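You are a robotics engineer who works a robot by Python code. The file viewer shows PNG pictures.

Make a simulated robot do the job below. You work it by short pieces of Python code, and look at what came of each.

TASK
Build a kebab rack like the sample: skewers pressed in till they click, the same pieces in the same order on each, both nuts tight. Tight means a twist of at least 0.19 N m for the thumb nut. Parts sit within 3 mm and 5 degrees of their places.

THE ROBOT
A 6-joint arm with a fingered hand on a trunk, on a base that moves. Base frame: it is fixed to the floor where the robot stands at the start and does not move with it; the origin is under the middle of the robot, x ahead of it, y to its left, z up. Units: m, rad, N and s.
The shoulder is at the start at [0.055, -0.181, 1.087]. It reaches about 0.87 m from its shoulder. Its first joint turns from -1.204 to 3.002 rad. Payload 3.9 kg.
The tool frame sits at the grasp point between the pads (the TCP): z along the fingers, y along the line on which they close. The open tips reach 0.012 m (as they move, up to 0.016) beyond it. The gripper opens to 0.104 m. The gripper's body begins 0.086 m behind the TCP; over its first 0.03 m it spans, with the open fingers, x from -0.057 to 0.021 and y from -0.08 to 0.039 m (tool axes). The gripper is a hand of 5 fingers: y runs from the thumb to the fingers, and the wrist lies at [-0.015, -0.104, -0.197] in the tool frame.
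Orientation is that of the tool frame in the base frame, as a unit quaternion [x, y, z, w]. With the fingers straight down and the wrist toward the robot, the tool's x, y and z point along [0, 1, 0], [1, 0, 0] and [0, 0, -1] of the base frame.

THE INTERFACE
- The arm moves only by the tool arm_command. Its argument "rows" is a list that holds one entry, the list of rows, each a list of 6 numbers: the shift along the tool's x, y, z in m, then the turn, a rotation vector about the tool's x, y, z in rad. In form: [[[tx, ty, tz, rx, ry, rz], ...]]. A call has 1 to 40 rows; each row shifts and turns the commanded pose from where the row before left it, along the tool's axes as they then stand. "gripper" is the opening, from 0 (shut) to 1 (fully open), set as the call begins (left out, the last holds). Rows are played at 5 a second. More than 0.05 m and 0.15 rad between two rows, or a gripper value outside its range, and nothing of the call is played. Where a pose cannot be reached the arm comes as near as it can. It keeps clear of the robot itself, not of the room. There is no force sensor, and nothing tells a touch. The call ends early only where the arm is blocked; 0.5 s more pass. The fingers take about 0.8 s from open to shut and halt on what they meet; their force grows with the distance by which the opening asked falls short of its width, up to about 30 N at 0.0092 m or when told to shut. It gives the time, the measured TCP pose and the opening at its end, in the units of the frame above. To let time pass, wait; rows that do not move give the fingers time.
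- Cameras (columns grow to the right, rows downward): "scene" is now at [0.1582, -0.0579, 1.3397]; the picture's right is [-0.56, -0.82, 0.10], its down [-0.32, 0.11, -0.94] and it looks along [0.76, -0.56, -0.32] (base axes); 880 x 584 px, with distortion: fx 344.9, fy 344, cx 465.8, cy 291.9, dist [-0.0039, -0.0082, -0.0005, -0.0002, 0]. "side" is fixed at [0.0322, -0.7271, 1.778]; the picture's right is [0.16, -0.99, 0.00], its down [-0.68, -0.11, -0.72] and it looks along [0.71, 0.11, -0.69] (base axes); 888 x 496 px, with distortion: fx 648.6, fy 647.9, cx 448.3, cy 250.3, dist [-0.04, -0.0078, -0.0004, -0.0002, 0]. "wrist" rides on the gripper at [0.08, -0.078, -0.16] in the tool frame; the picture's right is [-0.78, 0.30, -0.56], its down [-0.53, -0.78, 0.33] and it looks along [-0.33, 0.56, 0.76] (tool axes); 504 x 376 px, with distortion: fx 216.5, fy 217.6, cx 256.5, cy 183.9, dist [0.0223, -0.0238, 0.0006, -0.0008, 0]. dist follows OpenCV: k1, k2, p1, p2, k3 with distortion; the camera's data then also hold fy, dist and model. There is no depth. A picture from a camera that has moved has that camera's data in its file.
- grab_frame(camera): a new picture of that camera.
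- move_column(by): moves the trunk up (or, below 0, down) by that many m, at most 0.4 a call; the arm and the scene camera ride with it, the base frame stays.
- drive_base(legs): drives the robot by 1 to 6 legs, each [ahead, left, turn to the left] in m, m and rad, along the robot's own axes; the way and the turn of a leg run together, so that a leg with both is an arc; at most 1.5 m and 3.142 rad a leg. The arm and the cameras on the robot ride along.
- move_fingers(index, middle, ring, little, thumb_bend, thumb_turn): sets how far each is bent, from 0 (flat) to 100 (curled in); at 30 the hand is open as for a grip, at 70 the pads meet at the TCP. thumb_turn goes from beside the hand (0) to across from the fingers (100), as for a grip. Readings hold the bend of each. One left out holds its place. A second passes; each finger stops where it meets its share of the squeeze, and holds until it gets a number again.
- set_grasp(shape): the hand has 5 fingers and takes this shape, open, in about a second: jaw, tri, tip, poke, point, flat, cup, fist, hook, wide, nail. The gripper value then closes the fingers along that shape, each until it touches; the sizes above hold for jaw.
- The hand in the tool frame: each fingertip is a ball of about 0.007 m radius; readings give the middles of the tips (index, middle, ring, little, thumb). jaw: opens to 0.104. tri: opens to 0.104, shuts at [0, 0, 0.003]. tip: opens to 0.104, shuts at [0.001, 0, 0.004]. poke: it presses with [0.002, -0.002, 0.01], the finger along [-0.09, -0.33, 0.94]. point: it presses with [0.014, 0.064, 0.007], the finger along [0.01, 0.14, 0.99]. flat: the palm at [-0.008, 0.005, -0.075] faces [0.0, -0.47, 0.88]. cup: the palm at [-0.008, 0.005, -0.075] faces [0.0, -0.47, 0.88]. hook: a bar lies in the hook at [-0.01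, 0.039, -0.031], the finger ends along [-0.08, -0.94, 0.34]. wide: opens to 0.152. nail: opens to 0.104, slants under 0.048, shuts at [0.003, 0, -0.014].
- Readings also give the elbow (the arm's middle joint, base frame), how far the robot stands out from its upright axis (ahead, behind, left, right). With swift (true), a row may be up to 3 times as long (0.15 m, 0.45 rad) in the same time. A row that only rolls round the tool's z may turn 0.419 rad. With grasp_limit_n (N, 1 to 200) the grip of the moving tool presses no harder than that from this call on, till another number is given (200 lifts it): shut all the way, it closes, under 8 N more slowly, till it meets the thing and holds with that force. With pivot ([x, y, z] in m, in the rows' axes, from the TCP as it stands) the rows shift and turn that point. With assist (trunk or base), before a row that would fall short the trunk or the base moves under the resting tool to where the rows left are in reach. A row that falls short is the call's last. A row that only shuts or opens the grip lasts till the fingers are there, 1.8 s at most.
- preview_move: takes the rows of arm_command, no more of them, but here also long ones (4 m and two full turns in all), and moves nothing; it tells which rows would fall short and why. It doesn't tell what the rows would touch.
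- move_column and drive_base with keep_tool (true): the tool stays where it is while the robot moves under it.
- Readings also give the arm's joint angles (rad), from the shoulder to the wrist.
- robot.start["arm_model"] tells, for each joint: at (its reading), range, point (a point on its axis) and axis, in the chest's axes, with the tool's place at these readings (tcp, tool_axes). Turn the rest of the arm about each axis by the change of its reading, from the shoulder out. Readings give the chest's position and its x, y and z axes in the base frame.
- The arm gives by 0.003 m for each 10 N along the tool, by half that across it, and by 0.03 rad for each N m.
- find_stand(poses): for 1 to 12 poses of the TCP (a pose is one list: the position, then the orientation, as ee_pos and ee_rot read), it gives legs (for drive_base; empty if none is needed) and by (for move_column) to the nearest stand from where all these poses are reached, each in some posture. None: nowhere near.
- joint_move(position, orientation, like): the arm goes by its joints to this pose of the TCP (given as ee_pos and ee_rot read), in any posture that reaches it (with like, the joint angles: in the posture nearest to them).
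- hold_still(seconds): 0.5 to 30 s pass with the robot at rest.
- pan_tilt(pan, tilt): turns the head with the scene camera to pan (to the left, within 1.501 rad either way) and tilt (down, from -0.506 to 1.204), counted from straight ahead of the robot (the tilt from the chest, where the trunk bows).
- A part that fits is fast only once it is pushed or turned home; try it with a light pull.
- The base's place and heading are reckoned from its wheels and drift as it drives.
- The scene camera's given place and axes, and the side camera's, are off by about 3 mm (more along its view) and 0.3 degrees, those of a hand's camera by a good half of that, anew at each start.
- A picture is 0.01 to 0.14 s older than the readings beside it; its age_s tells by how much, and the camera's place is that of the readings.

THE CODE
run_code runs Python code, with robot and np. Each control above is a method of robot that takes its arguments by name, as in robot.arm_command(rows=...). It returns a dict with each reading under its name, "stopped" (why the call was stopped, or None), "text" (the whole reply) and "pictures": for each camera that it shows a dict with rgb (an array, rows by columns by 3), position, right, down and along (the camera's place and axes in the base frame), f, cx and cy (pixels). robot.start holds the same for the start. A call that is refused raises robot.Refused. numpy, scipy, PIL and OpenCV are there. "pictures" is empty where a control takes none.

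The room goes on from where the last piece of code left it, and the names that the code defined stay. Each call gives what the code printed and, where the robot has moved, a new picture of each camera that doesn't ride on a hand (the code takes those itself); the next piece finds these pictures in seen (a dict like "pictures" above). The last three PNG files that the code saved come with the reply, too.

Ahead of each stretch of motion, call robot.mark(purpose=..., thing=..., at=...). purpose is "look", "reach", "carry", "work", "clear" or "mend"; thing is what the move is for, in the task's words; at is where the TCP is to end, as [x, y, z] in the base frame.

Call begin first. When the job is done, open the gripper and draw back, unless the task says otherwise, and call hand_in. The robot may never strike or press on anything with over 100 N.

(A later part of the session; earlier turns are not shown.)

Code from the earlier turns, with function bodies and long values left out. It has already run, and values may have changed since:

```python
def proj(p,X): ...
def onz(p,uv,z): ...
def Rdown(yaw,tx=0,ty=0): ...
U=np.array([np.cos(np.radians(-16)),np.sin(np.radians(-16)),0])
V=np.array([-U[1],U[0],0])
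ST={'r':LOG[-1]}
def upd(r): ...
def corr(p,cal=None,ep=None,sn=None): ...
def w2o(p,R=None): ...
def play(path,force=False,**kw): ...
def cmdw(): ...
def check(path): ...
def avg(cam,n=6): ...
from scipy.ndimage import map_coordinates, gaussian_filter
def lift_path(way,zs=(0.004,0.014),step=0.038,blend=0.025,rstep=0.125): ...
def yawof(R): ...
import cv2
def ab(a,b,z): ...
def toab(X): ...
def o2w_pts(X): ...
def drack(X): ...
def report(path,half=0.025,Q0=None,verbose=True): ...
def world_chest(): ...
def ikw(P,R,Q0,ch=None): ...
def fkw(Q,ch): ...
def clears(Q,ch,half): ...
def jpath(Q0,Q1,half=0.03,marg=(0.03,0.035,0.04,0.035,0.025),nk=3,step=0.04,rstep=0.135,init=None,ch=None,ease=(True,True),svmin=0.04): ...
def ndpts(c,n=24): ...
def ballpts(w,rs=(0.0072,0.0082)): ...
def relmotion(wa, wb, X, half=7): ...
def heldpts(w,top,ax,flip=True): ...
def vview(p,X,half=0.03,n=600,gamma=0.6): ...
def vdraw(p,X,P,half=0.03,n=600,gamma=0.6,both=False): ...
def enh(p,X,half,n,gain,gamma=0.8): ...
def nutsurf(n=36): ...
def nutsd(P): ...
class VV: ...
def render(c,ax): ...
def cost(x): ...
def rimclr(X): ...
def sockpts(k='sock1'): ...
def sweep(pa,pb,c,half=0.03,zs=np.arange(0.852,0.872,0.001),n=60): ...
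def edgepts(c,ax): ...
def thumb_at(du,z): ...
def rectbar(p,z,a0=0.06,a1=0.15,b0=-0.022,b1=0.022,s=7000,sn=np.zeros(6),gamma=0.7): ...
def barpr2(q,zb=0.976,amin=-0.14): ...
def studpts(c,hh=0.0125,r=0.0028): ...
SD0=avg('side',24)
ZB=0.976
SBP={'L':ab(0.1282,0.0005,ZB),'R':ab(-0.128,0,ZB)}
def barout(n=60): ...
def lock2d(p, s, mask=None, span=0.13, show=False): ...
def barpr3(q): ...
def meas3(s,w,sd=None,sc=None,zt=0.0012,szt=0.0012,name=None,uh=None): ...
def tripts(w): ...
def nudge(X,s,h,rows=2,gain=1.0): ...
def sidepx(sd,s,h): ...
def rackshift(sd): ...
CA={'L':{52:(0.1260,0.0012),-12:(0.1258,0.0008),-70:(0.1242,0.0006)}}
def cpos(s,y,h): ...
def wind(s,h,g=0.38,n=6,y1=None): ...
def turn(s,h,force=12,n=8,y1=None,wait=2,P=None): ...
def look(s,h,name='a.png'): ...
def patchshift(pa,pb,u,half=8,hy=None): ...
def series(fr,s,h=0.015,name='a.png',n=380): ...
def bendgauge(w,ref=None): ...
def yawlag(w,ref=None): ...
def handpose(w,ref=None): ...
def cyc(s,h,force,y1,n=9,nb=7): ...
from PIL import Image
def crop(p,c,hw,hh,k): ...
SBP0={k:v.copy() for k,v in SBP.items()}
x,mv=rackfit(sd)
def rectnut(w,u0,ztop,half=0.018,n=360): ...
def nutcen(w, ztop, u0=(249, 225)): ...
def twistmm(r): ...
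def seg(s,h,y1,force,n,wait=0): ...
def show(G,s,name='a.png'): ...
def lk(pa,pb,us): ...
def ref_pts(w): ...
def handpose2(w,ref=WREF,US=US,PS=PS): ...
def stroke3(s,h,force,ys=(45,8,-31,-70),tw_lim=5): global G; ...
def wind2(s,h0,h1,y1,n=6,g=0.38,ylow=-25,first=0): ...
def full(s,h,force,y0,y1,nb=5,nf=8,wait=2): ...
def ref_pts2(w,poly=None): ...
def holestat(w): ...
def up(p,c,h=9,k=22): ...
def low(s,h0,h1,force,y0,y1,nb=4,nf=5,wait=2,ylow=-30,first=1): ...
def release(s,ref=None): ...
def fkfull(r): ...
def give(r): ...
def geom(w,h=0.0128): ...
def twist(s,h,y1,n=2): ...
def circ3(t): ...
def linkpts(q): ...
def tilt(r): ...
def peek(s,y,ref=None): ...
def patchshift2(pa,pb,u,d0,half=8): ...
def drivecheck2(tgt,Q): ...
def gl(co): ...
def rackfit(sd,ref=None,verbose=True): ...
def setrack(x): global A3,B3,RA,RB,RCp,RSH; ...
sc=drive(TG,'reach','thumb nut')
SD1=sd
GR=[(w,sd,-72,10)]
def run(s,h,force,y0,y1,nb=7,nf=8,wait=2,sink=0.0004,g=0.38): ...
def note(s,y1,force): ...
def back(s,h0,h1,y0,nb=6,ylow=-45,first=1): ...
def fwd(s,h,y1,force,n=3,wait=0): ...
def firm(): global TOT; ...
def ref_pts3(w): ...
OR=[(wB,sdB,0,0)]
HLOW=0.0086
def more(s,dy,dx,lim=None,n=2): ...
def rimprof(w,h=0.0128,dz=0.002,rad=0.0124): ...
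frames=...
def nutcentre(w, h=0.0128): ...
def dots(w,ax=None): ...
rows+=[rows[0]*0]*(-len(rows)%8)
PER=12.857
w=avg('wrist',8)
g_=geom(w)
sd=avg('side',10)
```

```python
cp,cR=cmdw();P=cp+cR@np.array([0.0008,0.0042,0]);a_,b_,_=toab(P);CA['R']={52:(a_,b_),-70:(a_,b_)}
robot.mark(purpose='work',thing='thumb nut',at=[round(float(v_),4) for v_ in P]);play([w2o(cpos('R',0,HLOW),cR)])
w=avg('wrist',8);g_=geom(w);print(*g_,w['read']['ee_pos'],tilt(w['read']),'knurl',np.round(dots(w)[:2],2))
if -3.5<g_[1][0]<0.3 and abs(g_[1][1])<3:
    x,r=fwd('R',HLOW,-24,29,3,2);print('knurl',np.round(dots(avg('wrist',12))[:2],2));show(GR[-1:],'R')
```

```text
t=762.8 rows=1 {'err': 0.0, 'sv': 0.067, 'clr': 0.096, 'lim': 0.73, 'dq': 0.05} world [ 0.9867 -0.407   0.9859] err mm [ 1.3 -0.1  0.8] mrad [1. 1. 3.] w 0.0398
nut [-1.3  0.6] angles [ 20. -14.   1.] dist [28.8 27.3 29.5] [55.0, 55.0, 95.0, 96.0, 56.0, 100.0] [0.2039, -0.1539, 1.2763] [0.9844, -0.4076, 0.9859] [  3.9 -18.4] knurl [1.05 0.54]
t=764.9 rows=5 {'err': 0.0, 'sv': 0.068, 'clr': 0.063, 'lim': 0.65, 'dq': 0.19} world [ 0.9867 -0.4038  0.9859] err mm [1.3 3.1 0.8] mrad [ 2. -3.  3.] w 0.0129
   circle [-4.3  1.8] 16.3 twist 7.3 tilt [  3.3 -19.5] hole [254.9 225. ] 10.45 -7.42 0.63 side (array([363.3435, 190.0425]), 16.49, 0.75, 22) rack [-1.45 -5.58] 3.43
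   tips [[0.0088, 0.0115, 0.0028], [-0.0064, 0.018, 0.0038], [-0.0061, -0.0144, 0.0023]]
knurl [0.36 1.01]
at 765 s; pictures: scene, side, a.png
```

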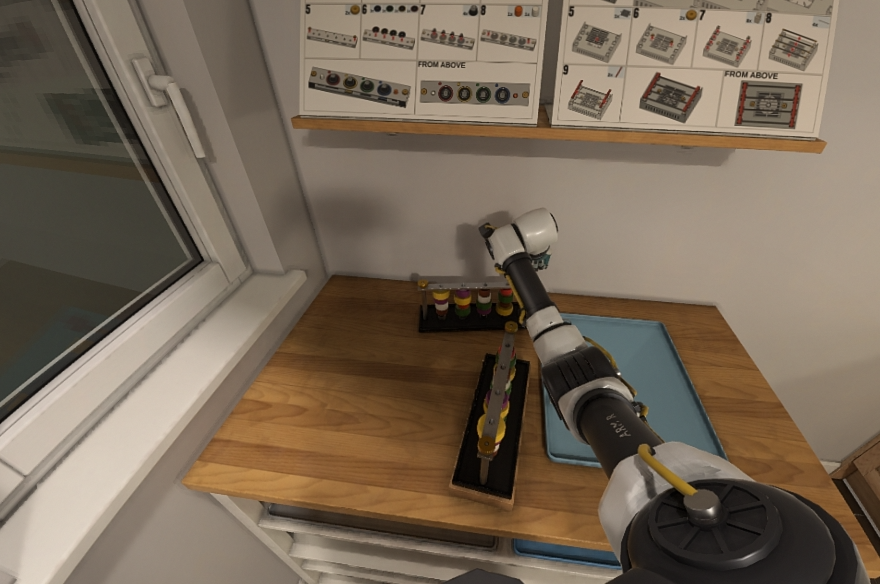

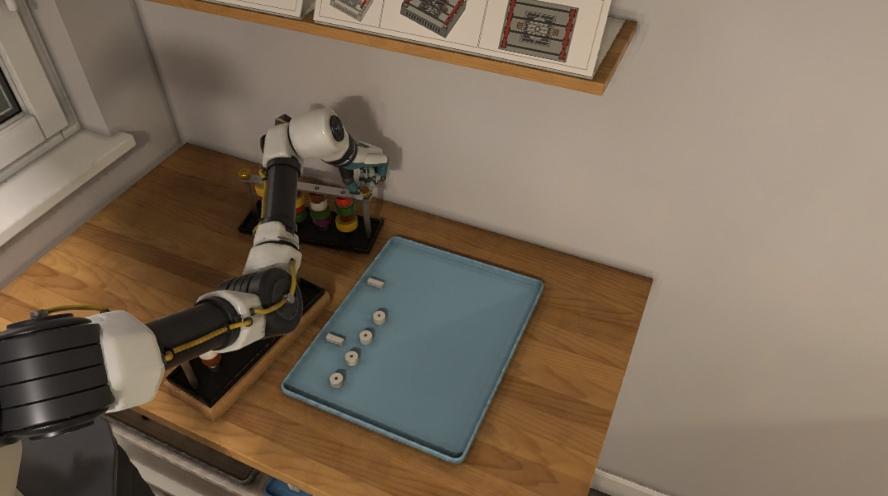

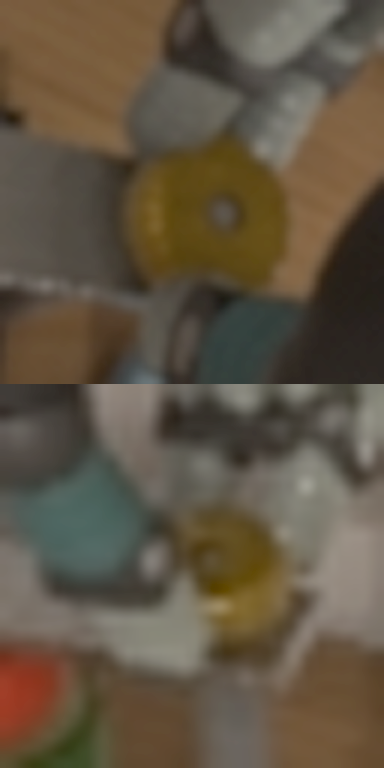

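```python
x,r=more('R',-8,0.0,None,1);print('knurl',np.round(dots(avg('wrist',12))[:2],2));show(GR[-2:],'R')
```

```text
t=765.6 rows=1 {'err': 0.0, 'sv': 0.072, 'clr': 0.055, 'lim': 0.62, 'dq': 0.12} world [ 0.9886 -0.4026  0.9862] err mm [3.2 4.3 1.1] mrad [-2. -5. 13.] w 0.0138
   circle [-7.7  4. ] 17.0 twist 3.6 tilt [  2.6 -20. ] hole [257.  225.7] 10.59 -5.59 0.6 side (array([360.5299, 189.7472]), 18.03, -2.01, 21) rack [-2.85 -7.99] 3.25
   tips [[0.0078, 0.011, 0.003], [-0.0169, 0.0184, 0.0047], [-0.0081, -0.013, 0.0018]] [68.0, 60.0, 100.0, 100.0, 64.0, 100.0] [0.2244, -0.1359, 0.455]
knurl [12.48  1.  ]
at 766 s; pictures: scene, side, a.png
```

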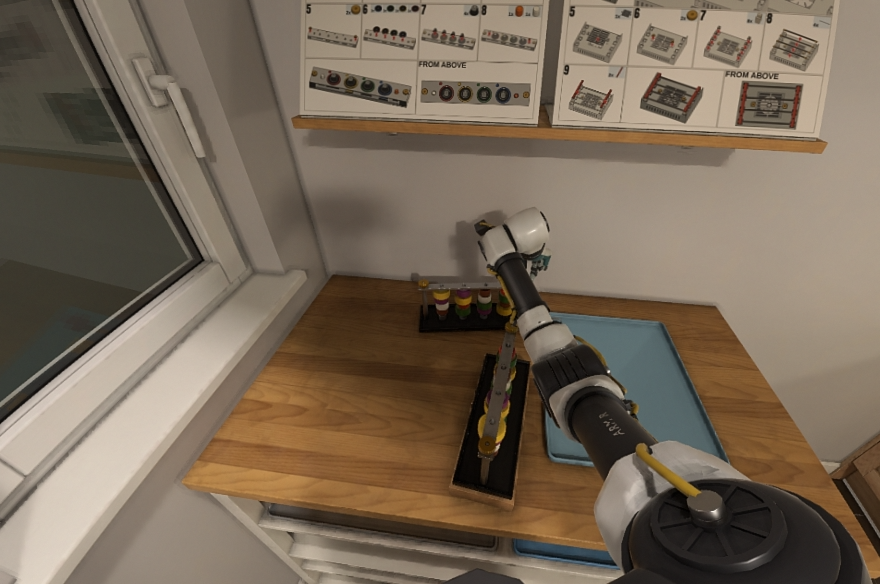

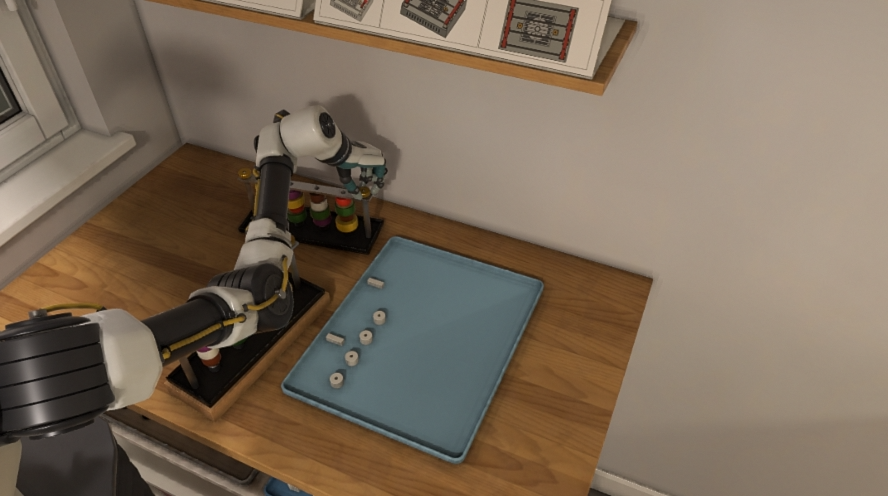

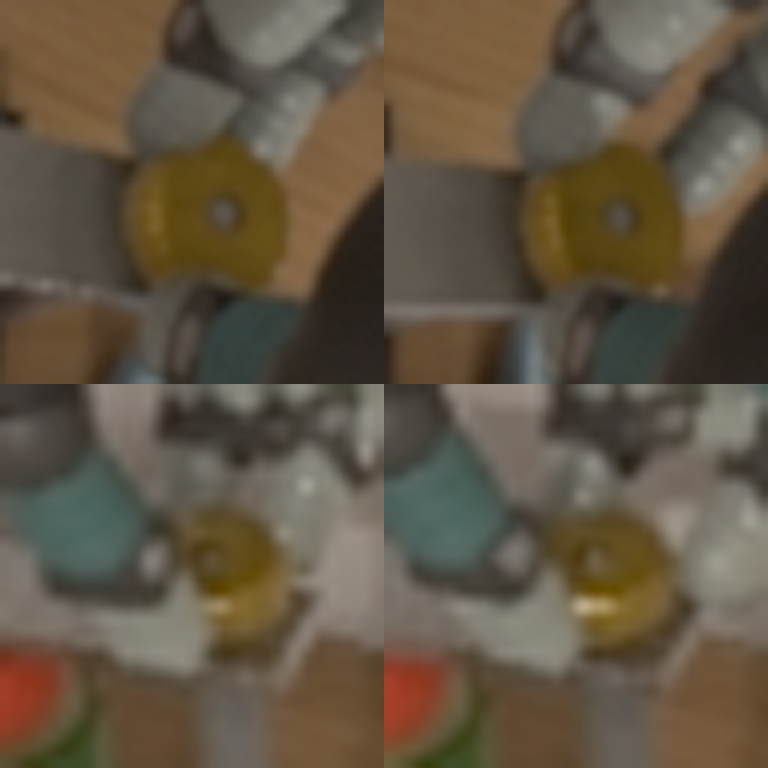

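```python
robot.mark(purpose='work',thing='thumb nut',at=[round(float(a_),4) for a_ in ST['cmd'][0]])
r=upd(robot.move_fingers(index=54,middle=54,thumb_bend=53,thumb_turn=93));print(r['fingertips'],r['bend'])
w=avg('wrist',10);g_=geom(w);print(*g_,w['read']['ee_pos'],'knurl',np.round(dots(w)[:2],2))
cp,cR=cmdw();Xn=cp+cR@np.r_[g_[1]*1e-3,0];YP=4;P=Xn-Rdown(YP)@np.array([0.003,0.001,0]);P[2]=cp[2]+0.0016;print((P-cp)*1e3)
ys=np.linspace(yawof(cR),YP,6)[1:];path=[w2o(cp+(P-cp)*(i+1)/5,Rdown(y_)) for i,y_ in enumerate(ys)]
robot.mark(purpose='work',thing='thumb nut',at=[round(float(a_),4) for a_ in path[-1][0]]);play(path,grasp_limit_n=30)
w=avg('wrist',12);g_=geom(w);print(*g_,w['read']['ee_pos'],tilt(w['read']),'knurl',np.round(dots(w)[:2],2));sd=avg('side',8);show([(w,sd,0,0)],'R')
```

```text
[[0.0059, 0.0277, 0.0044], [-0.013, 0.0277, 0.0038], [-0.0251, -0.0035, -0.0664], [-0.0366, -0.0054, -0.0699], [0.0089, -0.0327, 0.0027]] [54.0, 54.0, 100.0, 100.0, 53.0, 95.0]
nut [-0.7  1. ] angles [ 14. -25. -16.] dist [27.5 29.4 35. ] [54.0, 54.0, 100.0, 100.0, 53.0, 95.0] [0.2045, -0.1539, 1.2786] [0.9834, -0.4063, 0.987] knurl [12.62  1.42]
[-0.3112 -4.186   1.6   ]
t=768.2 rows=5 {'err': 0.0, 'sv': 0.065, 'clr': 0.064, 'lim': 0.65, 'dq': 0.14} world [ 0.9864 -0.4091  0.9868] err mm [1.3 1.9 0.1] mrad [ 1.  1. -0.] w 0.0451
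nut [ 2.9 -0.4] angles [  6. -27. -11.] dist [28.2 30.6 32.9] [54.0, 54.0, 100.0, 100.0, 53.0, 95.0] [0.2046, -0.1544, 1.2785] [0.9841, -0.4097, 0.9868] [  4.  -18.2] knurl [1.68 0.59]
at 768 s; pictures: scene, side, a.png
```

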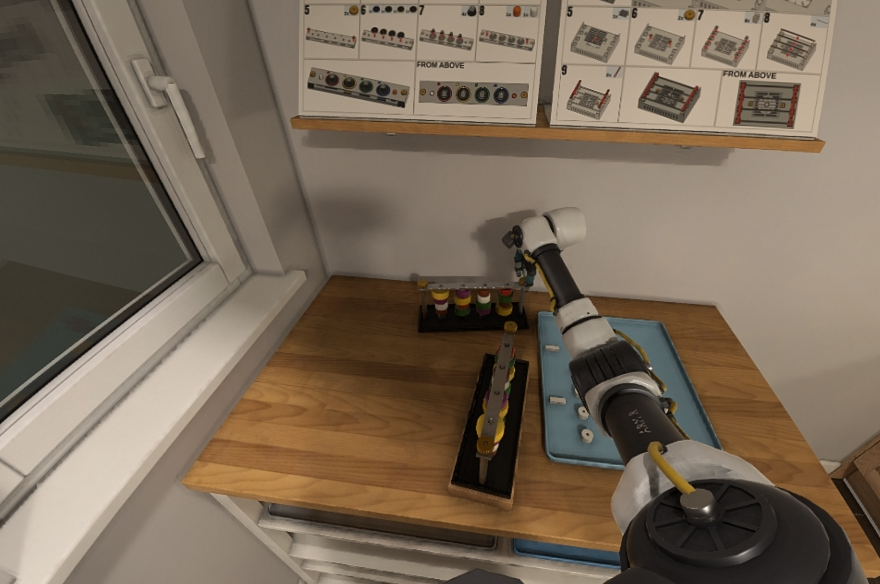

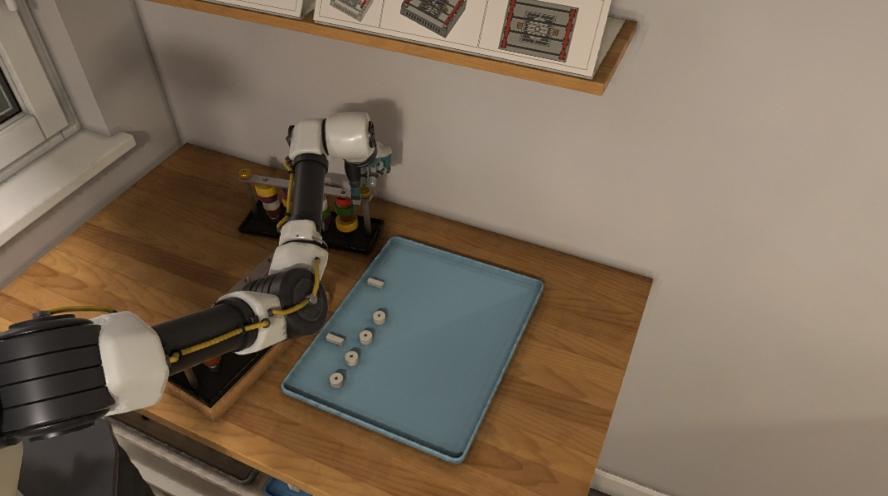

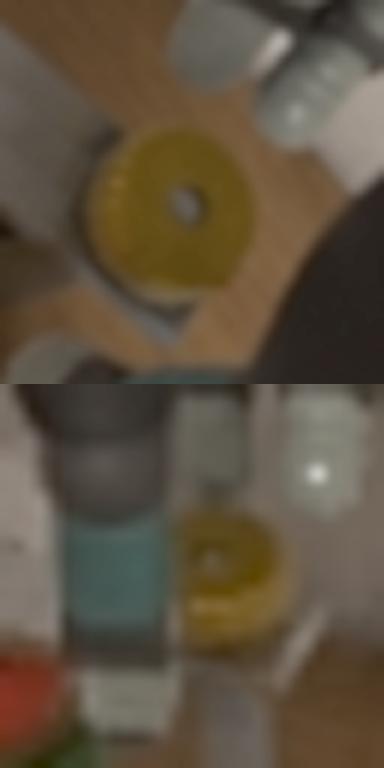

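```python
r=upd(robot.move_fingers(index=68,middle=70,thumb_bend=72));print(r['bend'],r['gripper_width']);x,r=note('R',4,30);print([r['fingertips'][i] for i in(0,1,4)],r['ee_pos']);w=avg('wrist',12);print('knurl',np.round(dots(w)[:2],2));show(GR[-1:],'R')
```

```text
[58.0, 64.0, 100.0, 100.0, 70.0, 98.0] 0.0169
   circle [1.4 2.4] 17.1 twist -12.4 tilt [  3.1 -17.3] hole [249.  223.9] 18.39 -0.04 0.72 side (array([359.649 , 192.5678]), 11.41, -3.22, 46) rack [-2.46 -6.56] 3.55
[[0.0057, 0.0189, 0.0053], [-0.0129, 0.0116, 0.0057], [0.0088, -0.013, 0.0052]] [0.9824, -0.4099, 0.9881]
knurl [9.65 0.41]
at 769 s; pictures: scene, side, a.png
```

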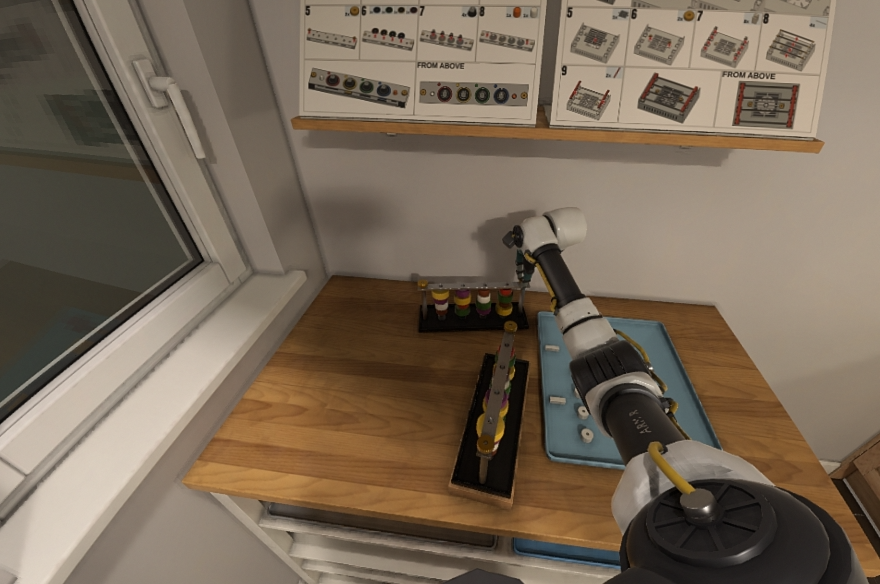

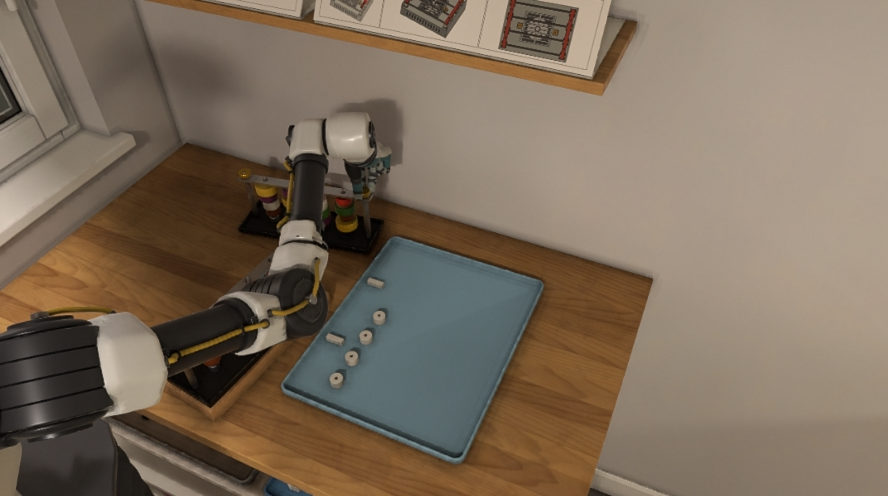

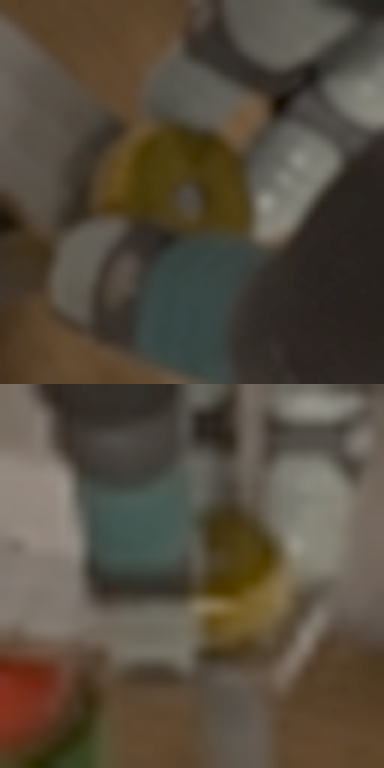

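```python
x,r=more('R',-14,0.0,None,2)
robot.mark(purpose='clear',thing='thumb nut',at=[round(float(a_),4) for a_ in ST['cmd'][0]])
r=upd(robot.move_fingers(index=53,middle=53,thumb_bend=51));print(r['fingertips'],r['bend'])
w=avg('wrist',16);g_=geom(w);print(*g_,w['read']['ee_pos'],tilt(w['read']),'knurl',np.round(dots(w)[:2],2));sd=avg('side',10);OR.append((w,sd,0,0));show([GR[-2],GR[-1],OR[-1]],'R')
```

```text
t=770.3 rows=2 {'err': 0.0, 'sv': 0.068, 'clr': 0.085, 'lim': 0.71, 'dq': 0.13} world [ 0.9844 -0.4103  0.9895] err mm [-0.7  0.7  2.8] mrad [-0. -3.  9.] w 0.0181
   circle [1.7 2.4] 17.2 twist -9.6 tilt [  2.7 -16.8] hole [247.9 221.3] 14.56 0.77 0.77 side (array([365.9349, 189.4144]), 17.26, 3.4, 42) rack [-1.76 -6.02] 3.92
   tips [[0.0075, 0.0186, 0.0065], [-0.0129, 0.0116, 0.0057], [0.0069, -0.014, 0.0049]] [58.0, 65.0, 100.0, 100.0, 70.0, 98.0] [0.2244, -0.1359, 0.455]
[[0.0057, 0.0287, 0.0041], [-0.0111, 0.0294, 0.004], [-0.0251, -0.0035, -0.0664], [-0.0366, -0.0054, -0.0699], [0.0107, -0.0351, 0.003]] [53.0, 53.0, 100.0, 100.0, 50.0, 94.0]
nut [3.4 0.3] angles [  5. -27. -12.] dist [28.5 32.5 36.2] [53.0, 53.0, 100.0, 100.0, 50.0, 94.0] [0.2043, -0.1538, 1.2777] [0.9834, -0.4112, 0.9885] [  3.9 -18.2] knurl [0.88 1.  ]
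at 771 s; pictures: scene, side, a.png
```

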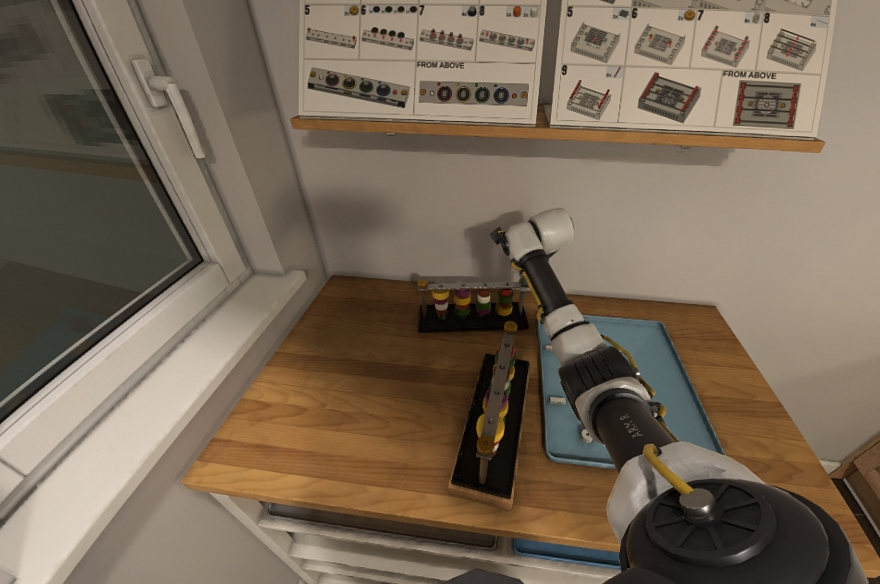

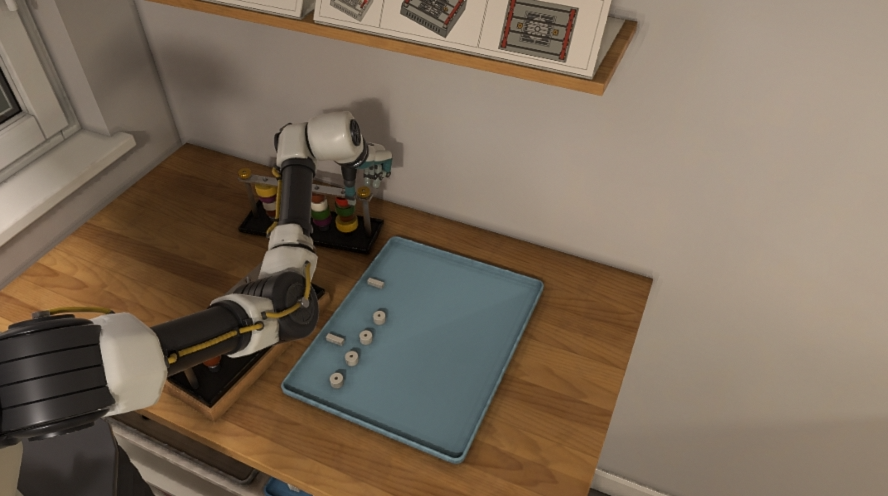

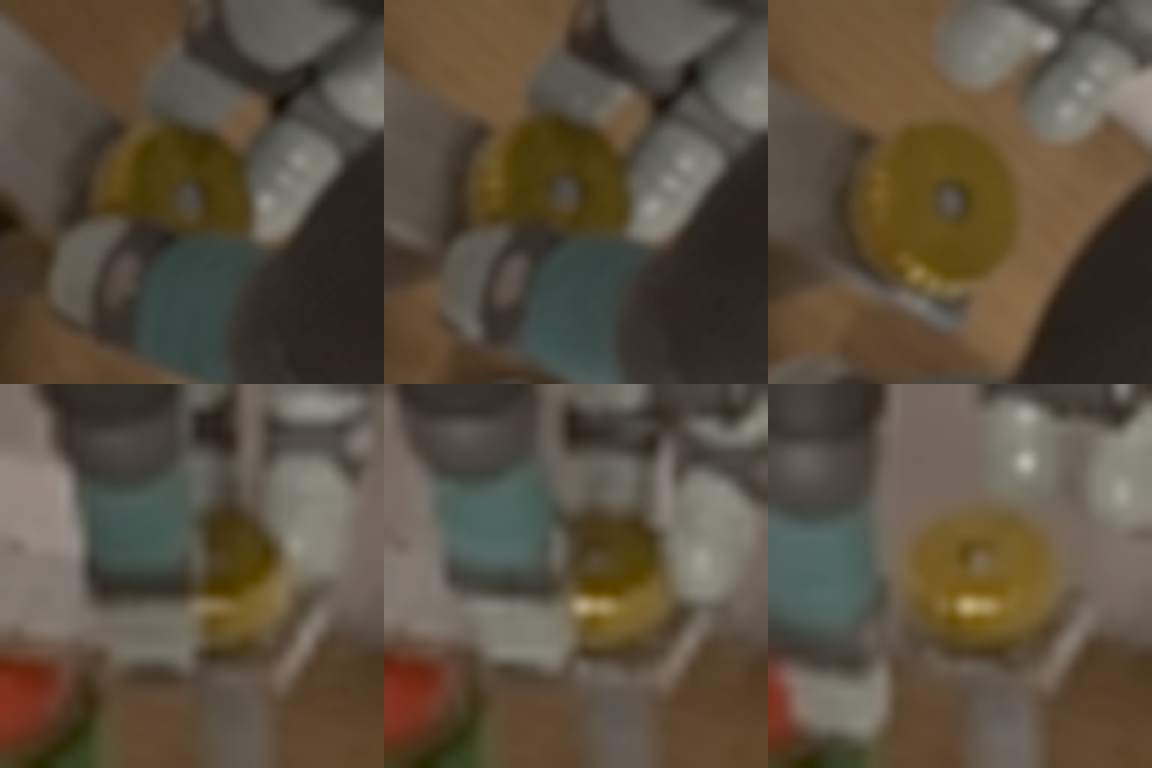

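```python
cp,cR=cmdw();best=None
for du,dv,z,yw in[(-0.12,-0.12,1.09,-45),(-0.15,-0.10,1.10,-45),(-0.10,-0.15,1.08,-55),(-0.16,-0.14,1.06,-60)]:
    P=cp+du*U+dv*V;P[2]=z
    path=lift_path([(cp+[0,0,0.07]-0.01*U,Rdown(-15)),(P,Rdown(yw))],zs=(0.008,0.028),step=0.04,blend=0.03)
    print(du,dv,z,yw,end=' ');report(path,0.06,verbose=False);ck=check(path)
    if ck['err']<5e-4 and ck['clr']>0.03 and (best is None or ck['sv']>best[0]): best=(ck['sv'],path)
path=best[1];robot.mark(purpose='clear',thing='kebab rack',at=[round(float(a_),4) for a_ in path[-1][0]]);play(path,gripper=1.0)
sd=avg('side',20);sc=avg('scene',12);w=avg('wrist',10)
Image.fromarray(crop(sd,(275,285),135,135,5)).save('a.png')
c=proj(corr(sc),ab(0,-0.15,0.93))[0];Image.fromarray(crop(sc,(480,380),100,120,6)).save('b.png')
Image.fromarray(cv2.resize(np.clip(w['rgbf']*1.3,0,255).astype(np.uint8),None,fx=2.8,fy=2.8,interpolation=cv2.INTER_CUBIC)).save('c.png')
```

```text
-0.12 -0.12 1.09 -45 n 9 err 23.28 sv 1.0 lim 0.26 dq 0.28 arm-table/sample/sill/hand-table/rack [177.4  88.4 477.7 123.5  35.7]
-0.15 -0.1 1.1 -45 n 9 err 39.0 sv 2.0 lim 0.19 dq 0.39 arm-table/sample/sill/hand-table/rack [177.4  88.4 477.5 123.5  35.7]
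-0.1 -0.15 1.08 -55 n 11 err 1.04 sv 4.0 lim 0.23 dq 0.23 arm-table/sample/sill/hand-table/rack [177.4  88.4 477.9 123.5  35.7]
-0.16 -0.14 1.06 -60 n 11 err 55.57 sv 6.0 lim 0.0 dq 0.49 arm-table/sample/sill/hand-table/rack [173.6  88.4 477.6 123.5  35.7]
Traceback (most recent call last):
  File "code402", line 8, in <module>
    path=best[1];robot.mark(purpose='clear',thing='kebab rack',at=[round(float(a_),4) for a_ in path[-1][0]]);play(path,gripper=1.0)
         ~~~~^^^
TypeError: 'NoneType' object is not subscriptable
at 771 s; pictures: none, as the robot has not moved
```

```python
cands=[]
for du in(-0.05,-0.09,-0.13):
  for dv in(-0.06,0,0.06):
    for z in(1.07,1.10):
      for yw in(-25,-45,-60):
        P=cp+du*U+dv*V;P[2]=z
        path=lift_path([(cp+[0,0,0.06]-0.01*U,Rdown(-15)),(P,Rdown(yw))],zs=(0.008,0.028),step=0.04,blend=0.03);ck=check(path)
        if ck['err']<5e-4 and ck['clr']>0.03 and ck['sv']>0.04 and ck['lim']>0.12: cands.append(((du,dv,z,yw),ck,path))
for c_ in cands: print(c_[0],len(c_[2]),c_[1])
```

```text
(-0.05, -0.06, 1.07, -25) 7 {'err': 0.0, 'sv': 0.055, 'clr': 0.042, 'lim': 0.38, 'dq': 0.11}
(-0.05, -0.06, 1.07, -45) 9 {'err': 0.0, 'sv': 0.066, 'clr': 0.042, 'lim': 0.24, 'dq': 0.11}
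(-0.05, -0.06, 1.07, -60) 11 {'err': 0.0, 'sv': 0.07, 'clr': 0.034, 'lim': 0.17, 'dq': 0.11}
(-0.05, -0.06, 1.1, -25) 7 {'err': 0.0, 'sv': 0.054, 'clr': 0.031, 'lim': 0.31, 'dq': 0.1}
(-0.05, 0, 1.07, -25) 6 {'err': 0.0, 'sv': 0.07, 'clr': 0.044, 'lim': 0.32, 'dq': 0.12}
(-0.05, 0, 1.07, -45) 9 {'err': 0.0, 'sv': 0.07, 'clr': 0.042, 'lim': 0.24, 'dq': 0.11}
(-0.05, 0, 1.07, -60) 11 {'err': 0.0, 'sv': 0.07, 'clr': 0.034, 'lim': 0.18, 'dq': 0.11}
(-0.05, 0.06, 1.07, -25) 7 {'err': 0.0, 'sv': 0.07, 'clr': 0.042, 'lim': 0.33, 'dq': 0.11}
(-0.05, 0.06, 1.07, -45) 9 {'err': 0.0, 'sv': 0.07, 'clr': 0.038, 'lim': 0.27, 'dq': 0.12}
(-0.05, 0.06, 1.07, -60) 11 {'err': 0.0, 'sv': 0.07, 'clr': 0.034, 'lim': 0.22, 'dq': 0.11}
(-0.05, 0.06, 1.1, -25) 7 {'err': 0.0, 'sv': 0.07, 'clr': 0.031, 'lim': 0.28, 'dq': 0.11}
(-0.09, -0.06, 1.07, -45) 9 {'err': 0.0, 'sv': 0.055, 'clr': 0.046, 'lim': 0.13, 'dq': 0.13}
(-0.09, 0, 1.07, -25) 7 {'err': 0.0, 'sv': 0.063, 'clr': 0.048, 'lim': 0.23, 'dq': 0.15}
(-0.09, 0, 1.1, -25) 7 {'err': 0.0, 'sv': 0.061, 'clr': 0.042, 'lim': 0.16, 'dq': 0.15}
(-0.09, 0.06, 1.07, -25) 7 {'err': 0.0, 'sv': 0.07, 'clr': 0.044, 'lim': 0.22, 'dq': 0.12}
(-0.09, 0.06, 1.1, -25) 8 {'err': 0.0, 'sv': 0.07, 'clr': 0.043, 'lim': 0.16, 'dq': 0.11}
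(-0.13, 0, 1.07, -25) 8 {'err': 0.0, 'sv': 0.05, 'clr': 0.049, 'lim': 0.15, 'dq': 0.18}
at 771 s; pictures: none, as the robot has not moved
```

```python
path=[c_[2] for c_ in cands if c_[0]==(-0.09,0,1.1,-25)][0];report(path,0.06,verbose=False)
robot.mark(purpose='clear',thing='kebab rack',at=[round(float(a_),4) for a_ in path[-1][0]]);play(path,gripper=1.0)
sd=avg('side',20);sc=avg('scene',12);w=avg('wrist',10)
gam=lambda I:(255*(I/255.)**0.75).astype(np.uint8)
Image.fromarray(gam(crop(sd,(285,285),135,135,5))).save('a.png')
Image.fromarray(gam(crop(sc,(490,385),100,125,6))).save('b.png')
Image.fromarray(cv2.resize(np.clip(w['rgbf']*1.3,0,255).astype(np.uint8),None,fx=2.8,fy=2.8,interpolation=cv2.INTER_CUBIC)).save('c.png')
```

```text
n 7 err 0.0 sv 61.0 lim 0.16 dq 0.15 arm-table/sample/sill/hand-table/rack [170.7  88.4 459.4 123.5  35.7]
t=773.2 rows=7 {'err': 0.0, 'sv': 0.061, 'clr': 0.042, 'lim': 0.16, 'dq': 0.15} world [ 0.8986 -0.3853  1.1018] err mm [-0.   0.9  1.8] mrad [ 0. -4.  1.] w 0.0971
at 782 s; pictures: scene, side, a.png, b.png, c.png
```

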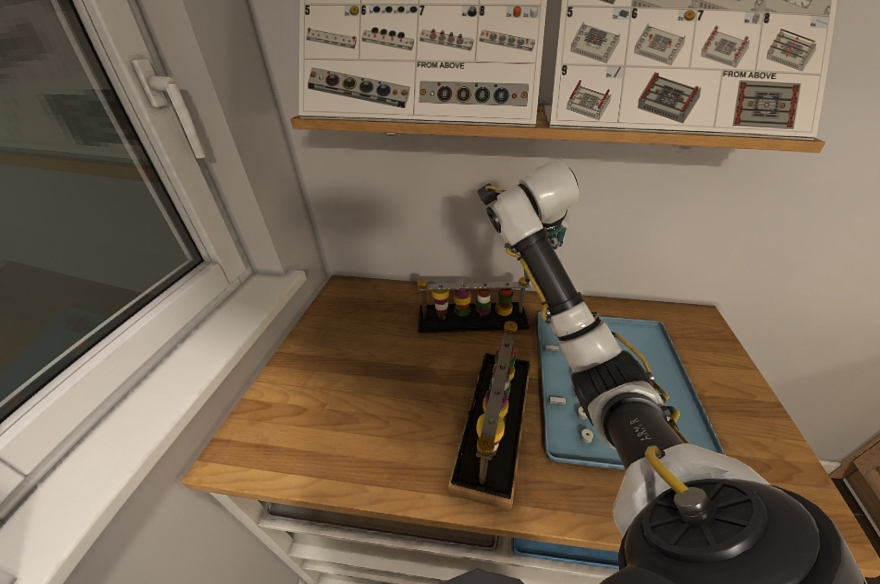

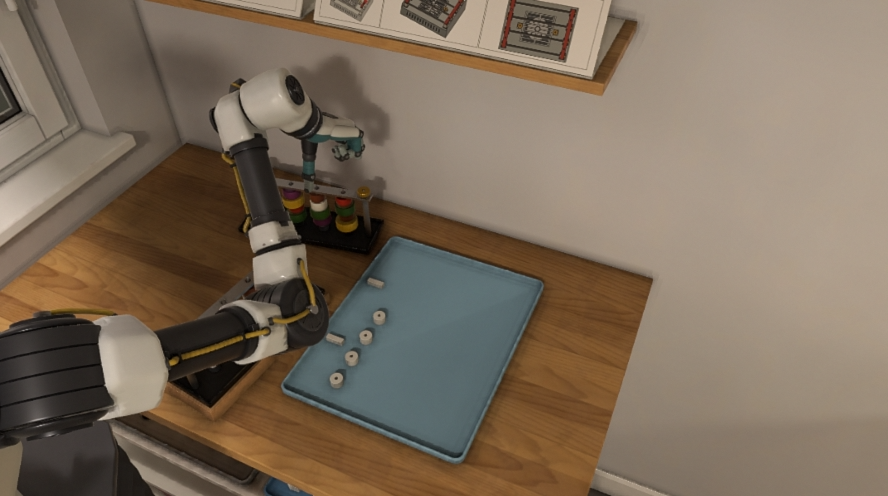

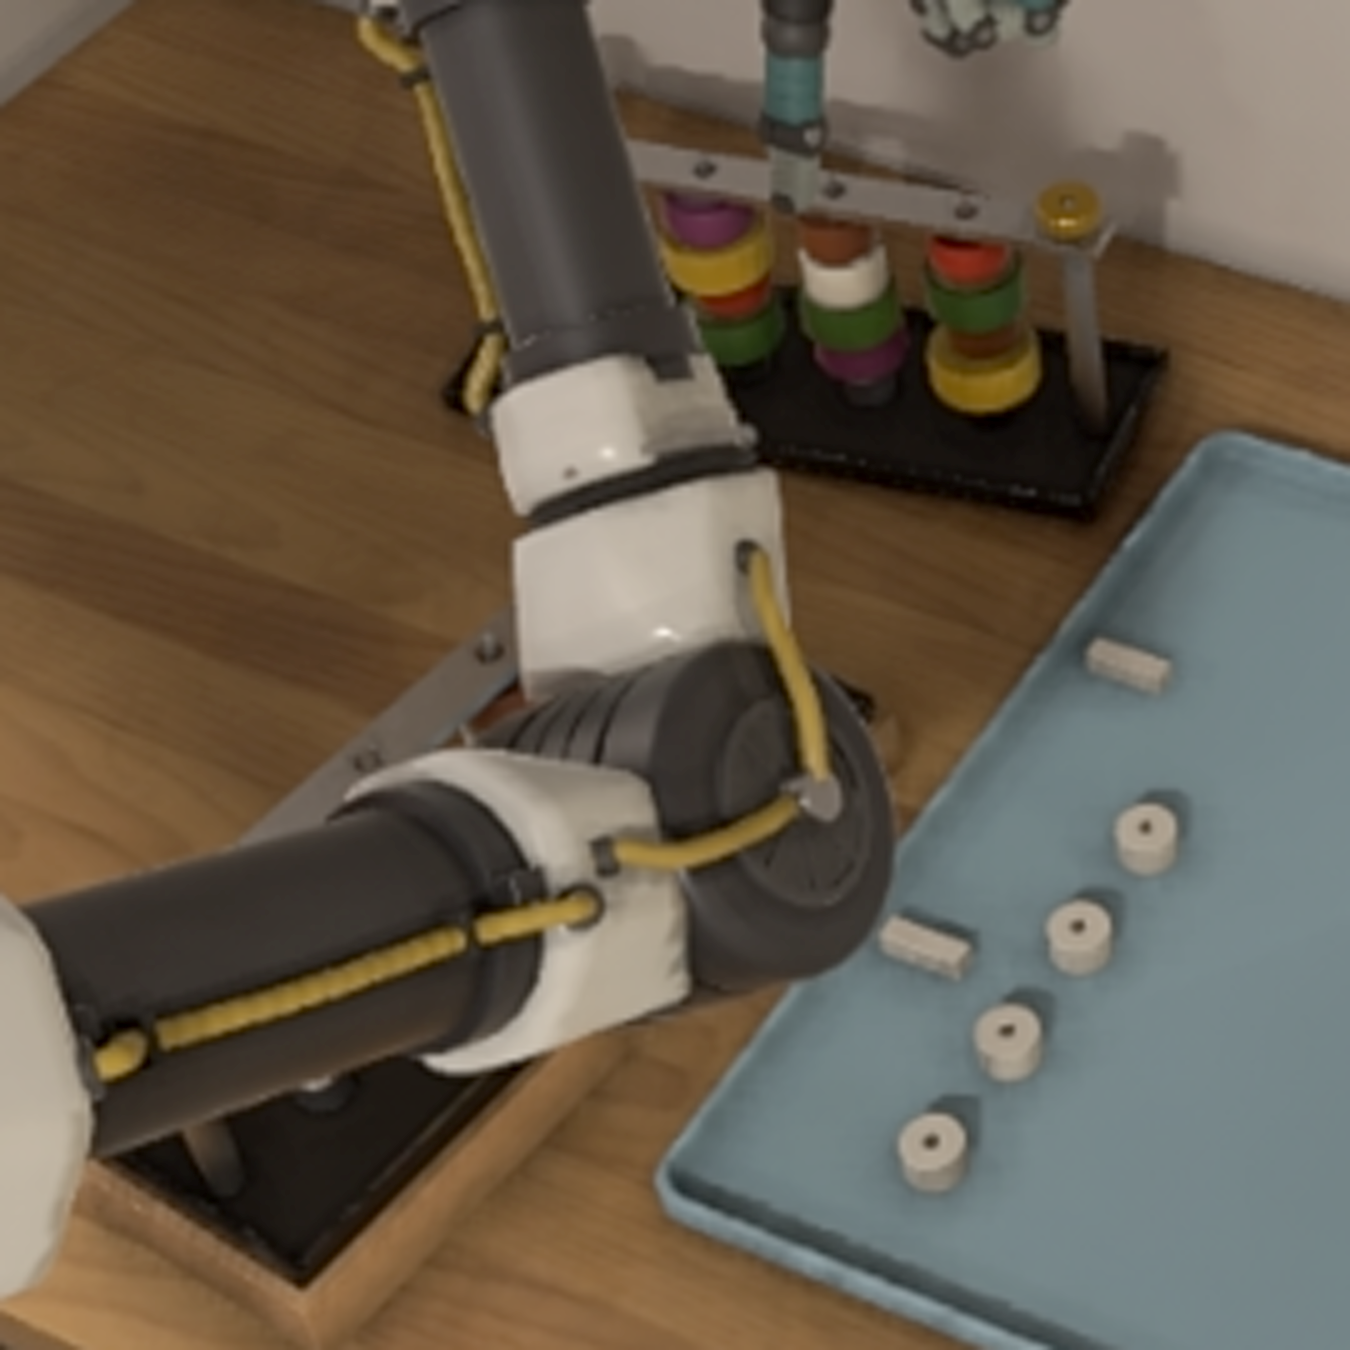

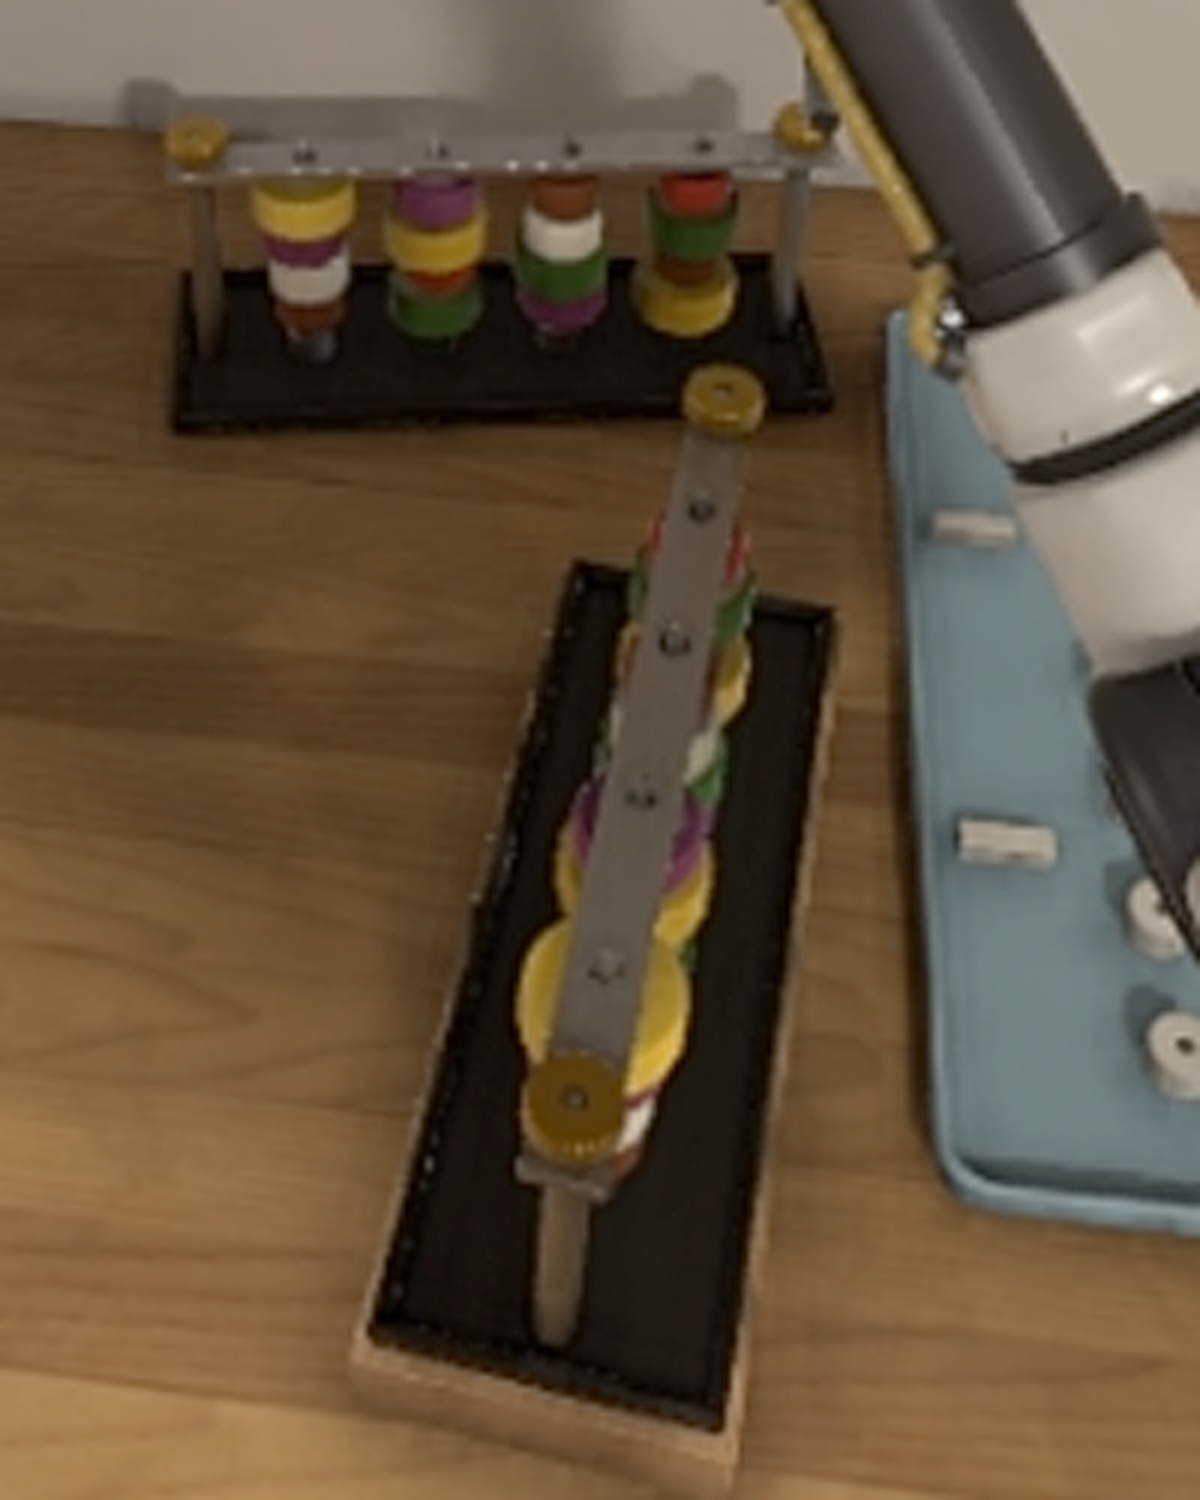

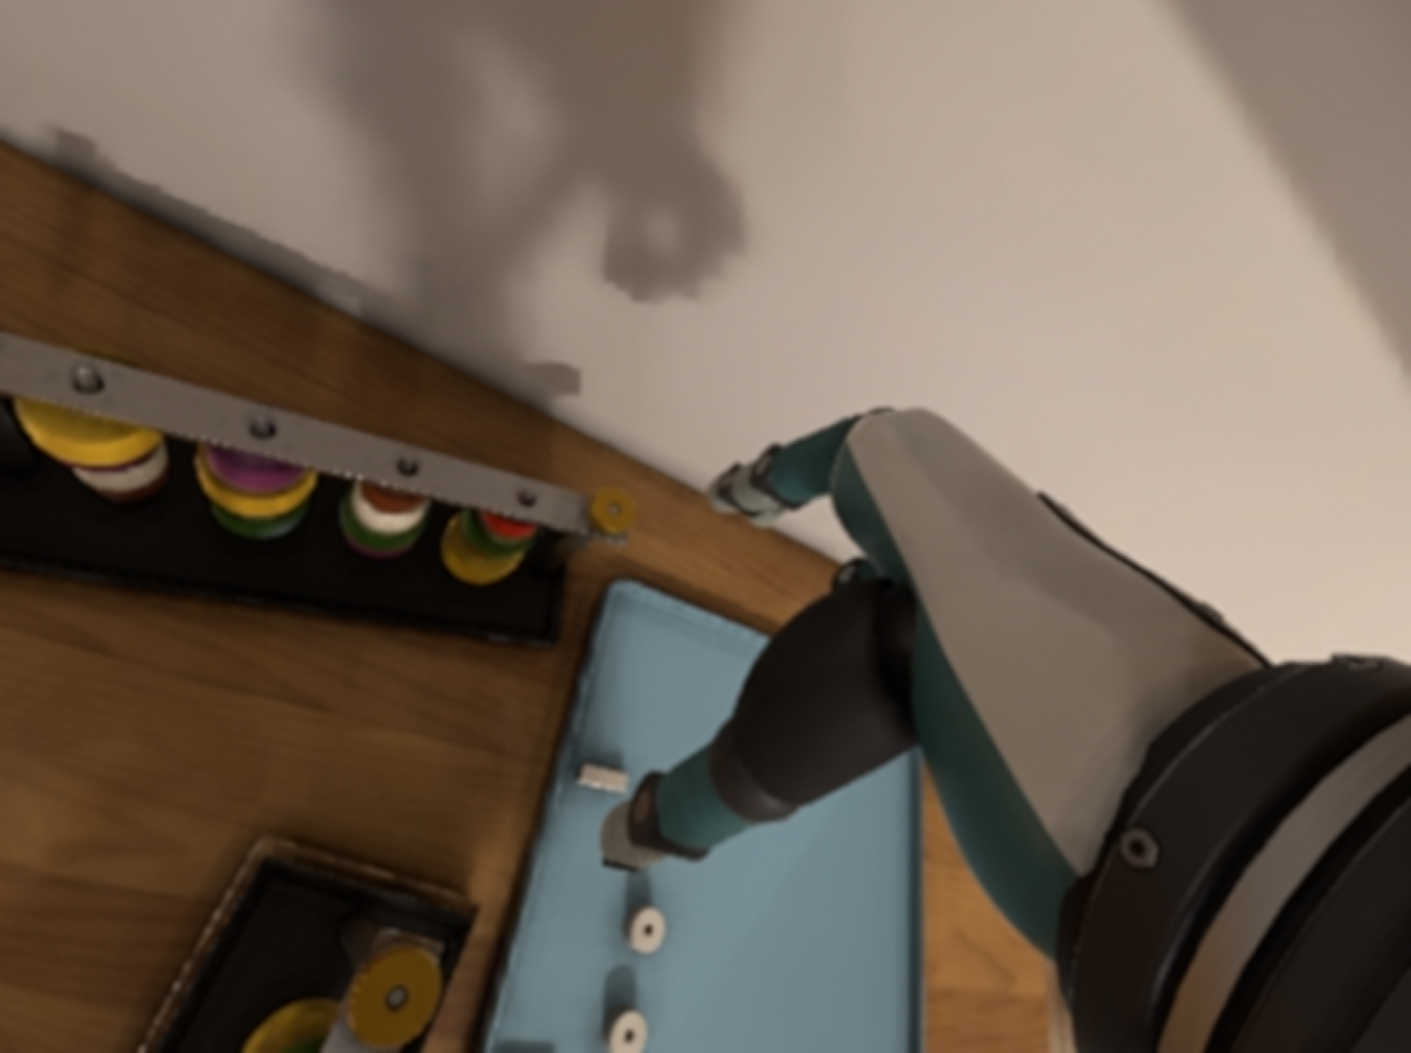

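```python
a1=avg('scene',6);s1=avg('side',8);t1=s1['read']['time_s'];s2=avg('side',8);print(sd['read']['time_s'],t1,s2['read']['time_s'],s2['read']['gripper_width'],s2['read']['fingertips'])
d=np.abs(gaussian_filter(s2['rgbf'].mean(2)-sd['rgbf'].mean(2),1.0));print('largest change between pictures',d.max().round(1),np.unravel_index(d.argmax(),d.shape))
x,_=rackfit(OR[-1][1]);print([np.linalg.norm(mv(x,SBP0[s][None])[0]-SBP0[s]).round(4) for s in 'LR'])
full_view=GR[12][1];print('sample',[patchshift2(SD0,full_view,np.array(u_),(0,0),7).round(2) for u_ in([289,241.],[212,410.],[282,290.])],'tray',[patchshift2(SD0,s2,np.array(u_),(0,0),7).round(2) for u_ in([540,282.],[458,458.],[337,380.])])
Image.fromarray(gam(crop(full_view,(280,295),125,130,5))).save('a.png')
```

```text
773.2 773.2 773.2 0.0971 [[0.0083, 0.0543, 0.0033], [-0.009, 0.0598, 0.004], [-0.0246, -0.0072, -0.0563], [-0.0362, -0.0082, -0.0616], [0.0008, -0.0598, 0.001]]
largest change between pictures 2.3 (np.int64(238), np.int64(286))
rack left/away mm [-2.04 -6.27] turn deg 3.7 res {'post R': [-0.04, -0.99], 'stack4': [-0.0, 0.13], 'stack2': [-0.79, -5.09], 'stack1': [0.15, -0.09], 'baseL': [0.28, 0.03], 'baseR': [1.17, -0.0], 'stack3': [0.03, 0.13], 'backR': [-0.14, -0.05]}
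[np.float64(0.0147), np.float64(0.0027)]
sample [array([-0.12,  0.06]), array([-0.  ,  0.01]), array([ 0., -0.])] tray [array([ 0.01, -0.01]), array([0.03, 0.01]), array([-0.02,  0.  ])]
at 788 s; pictures: a.png
```

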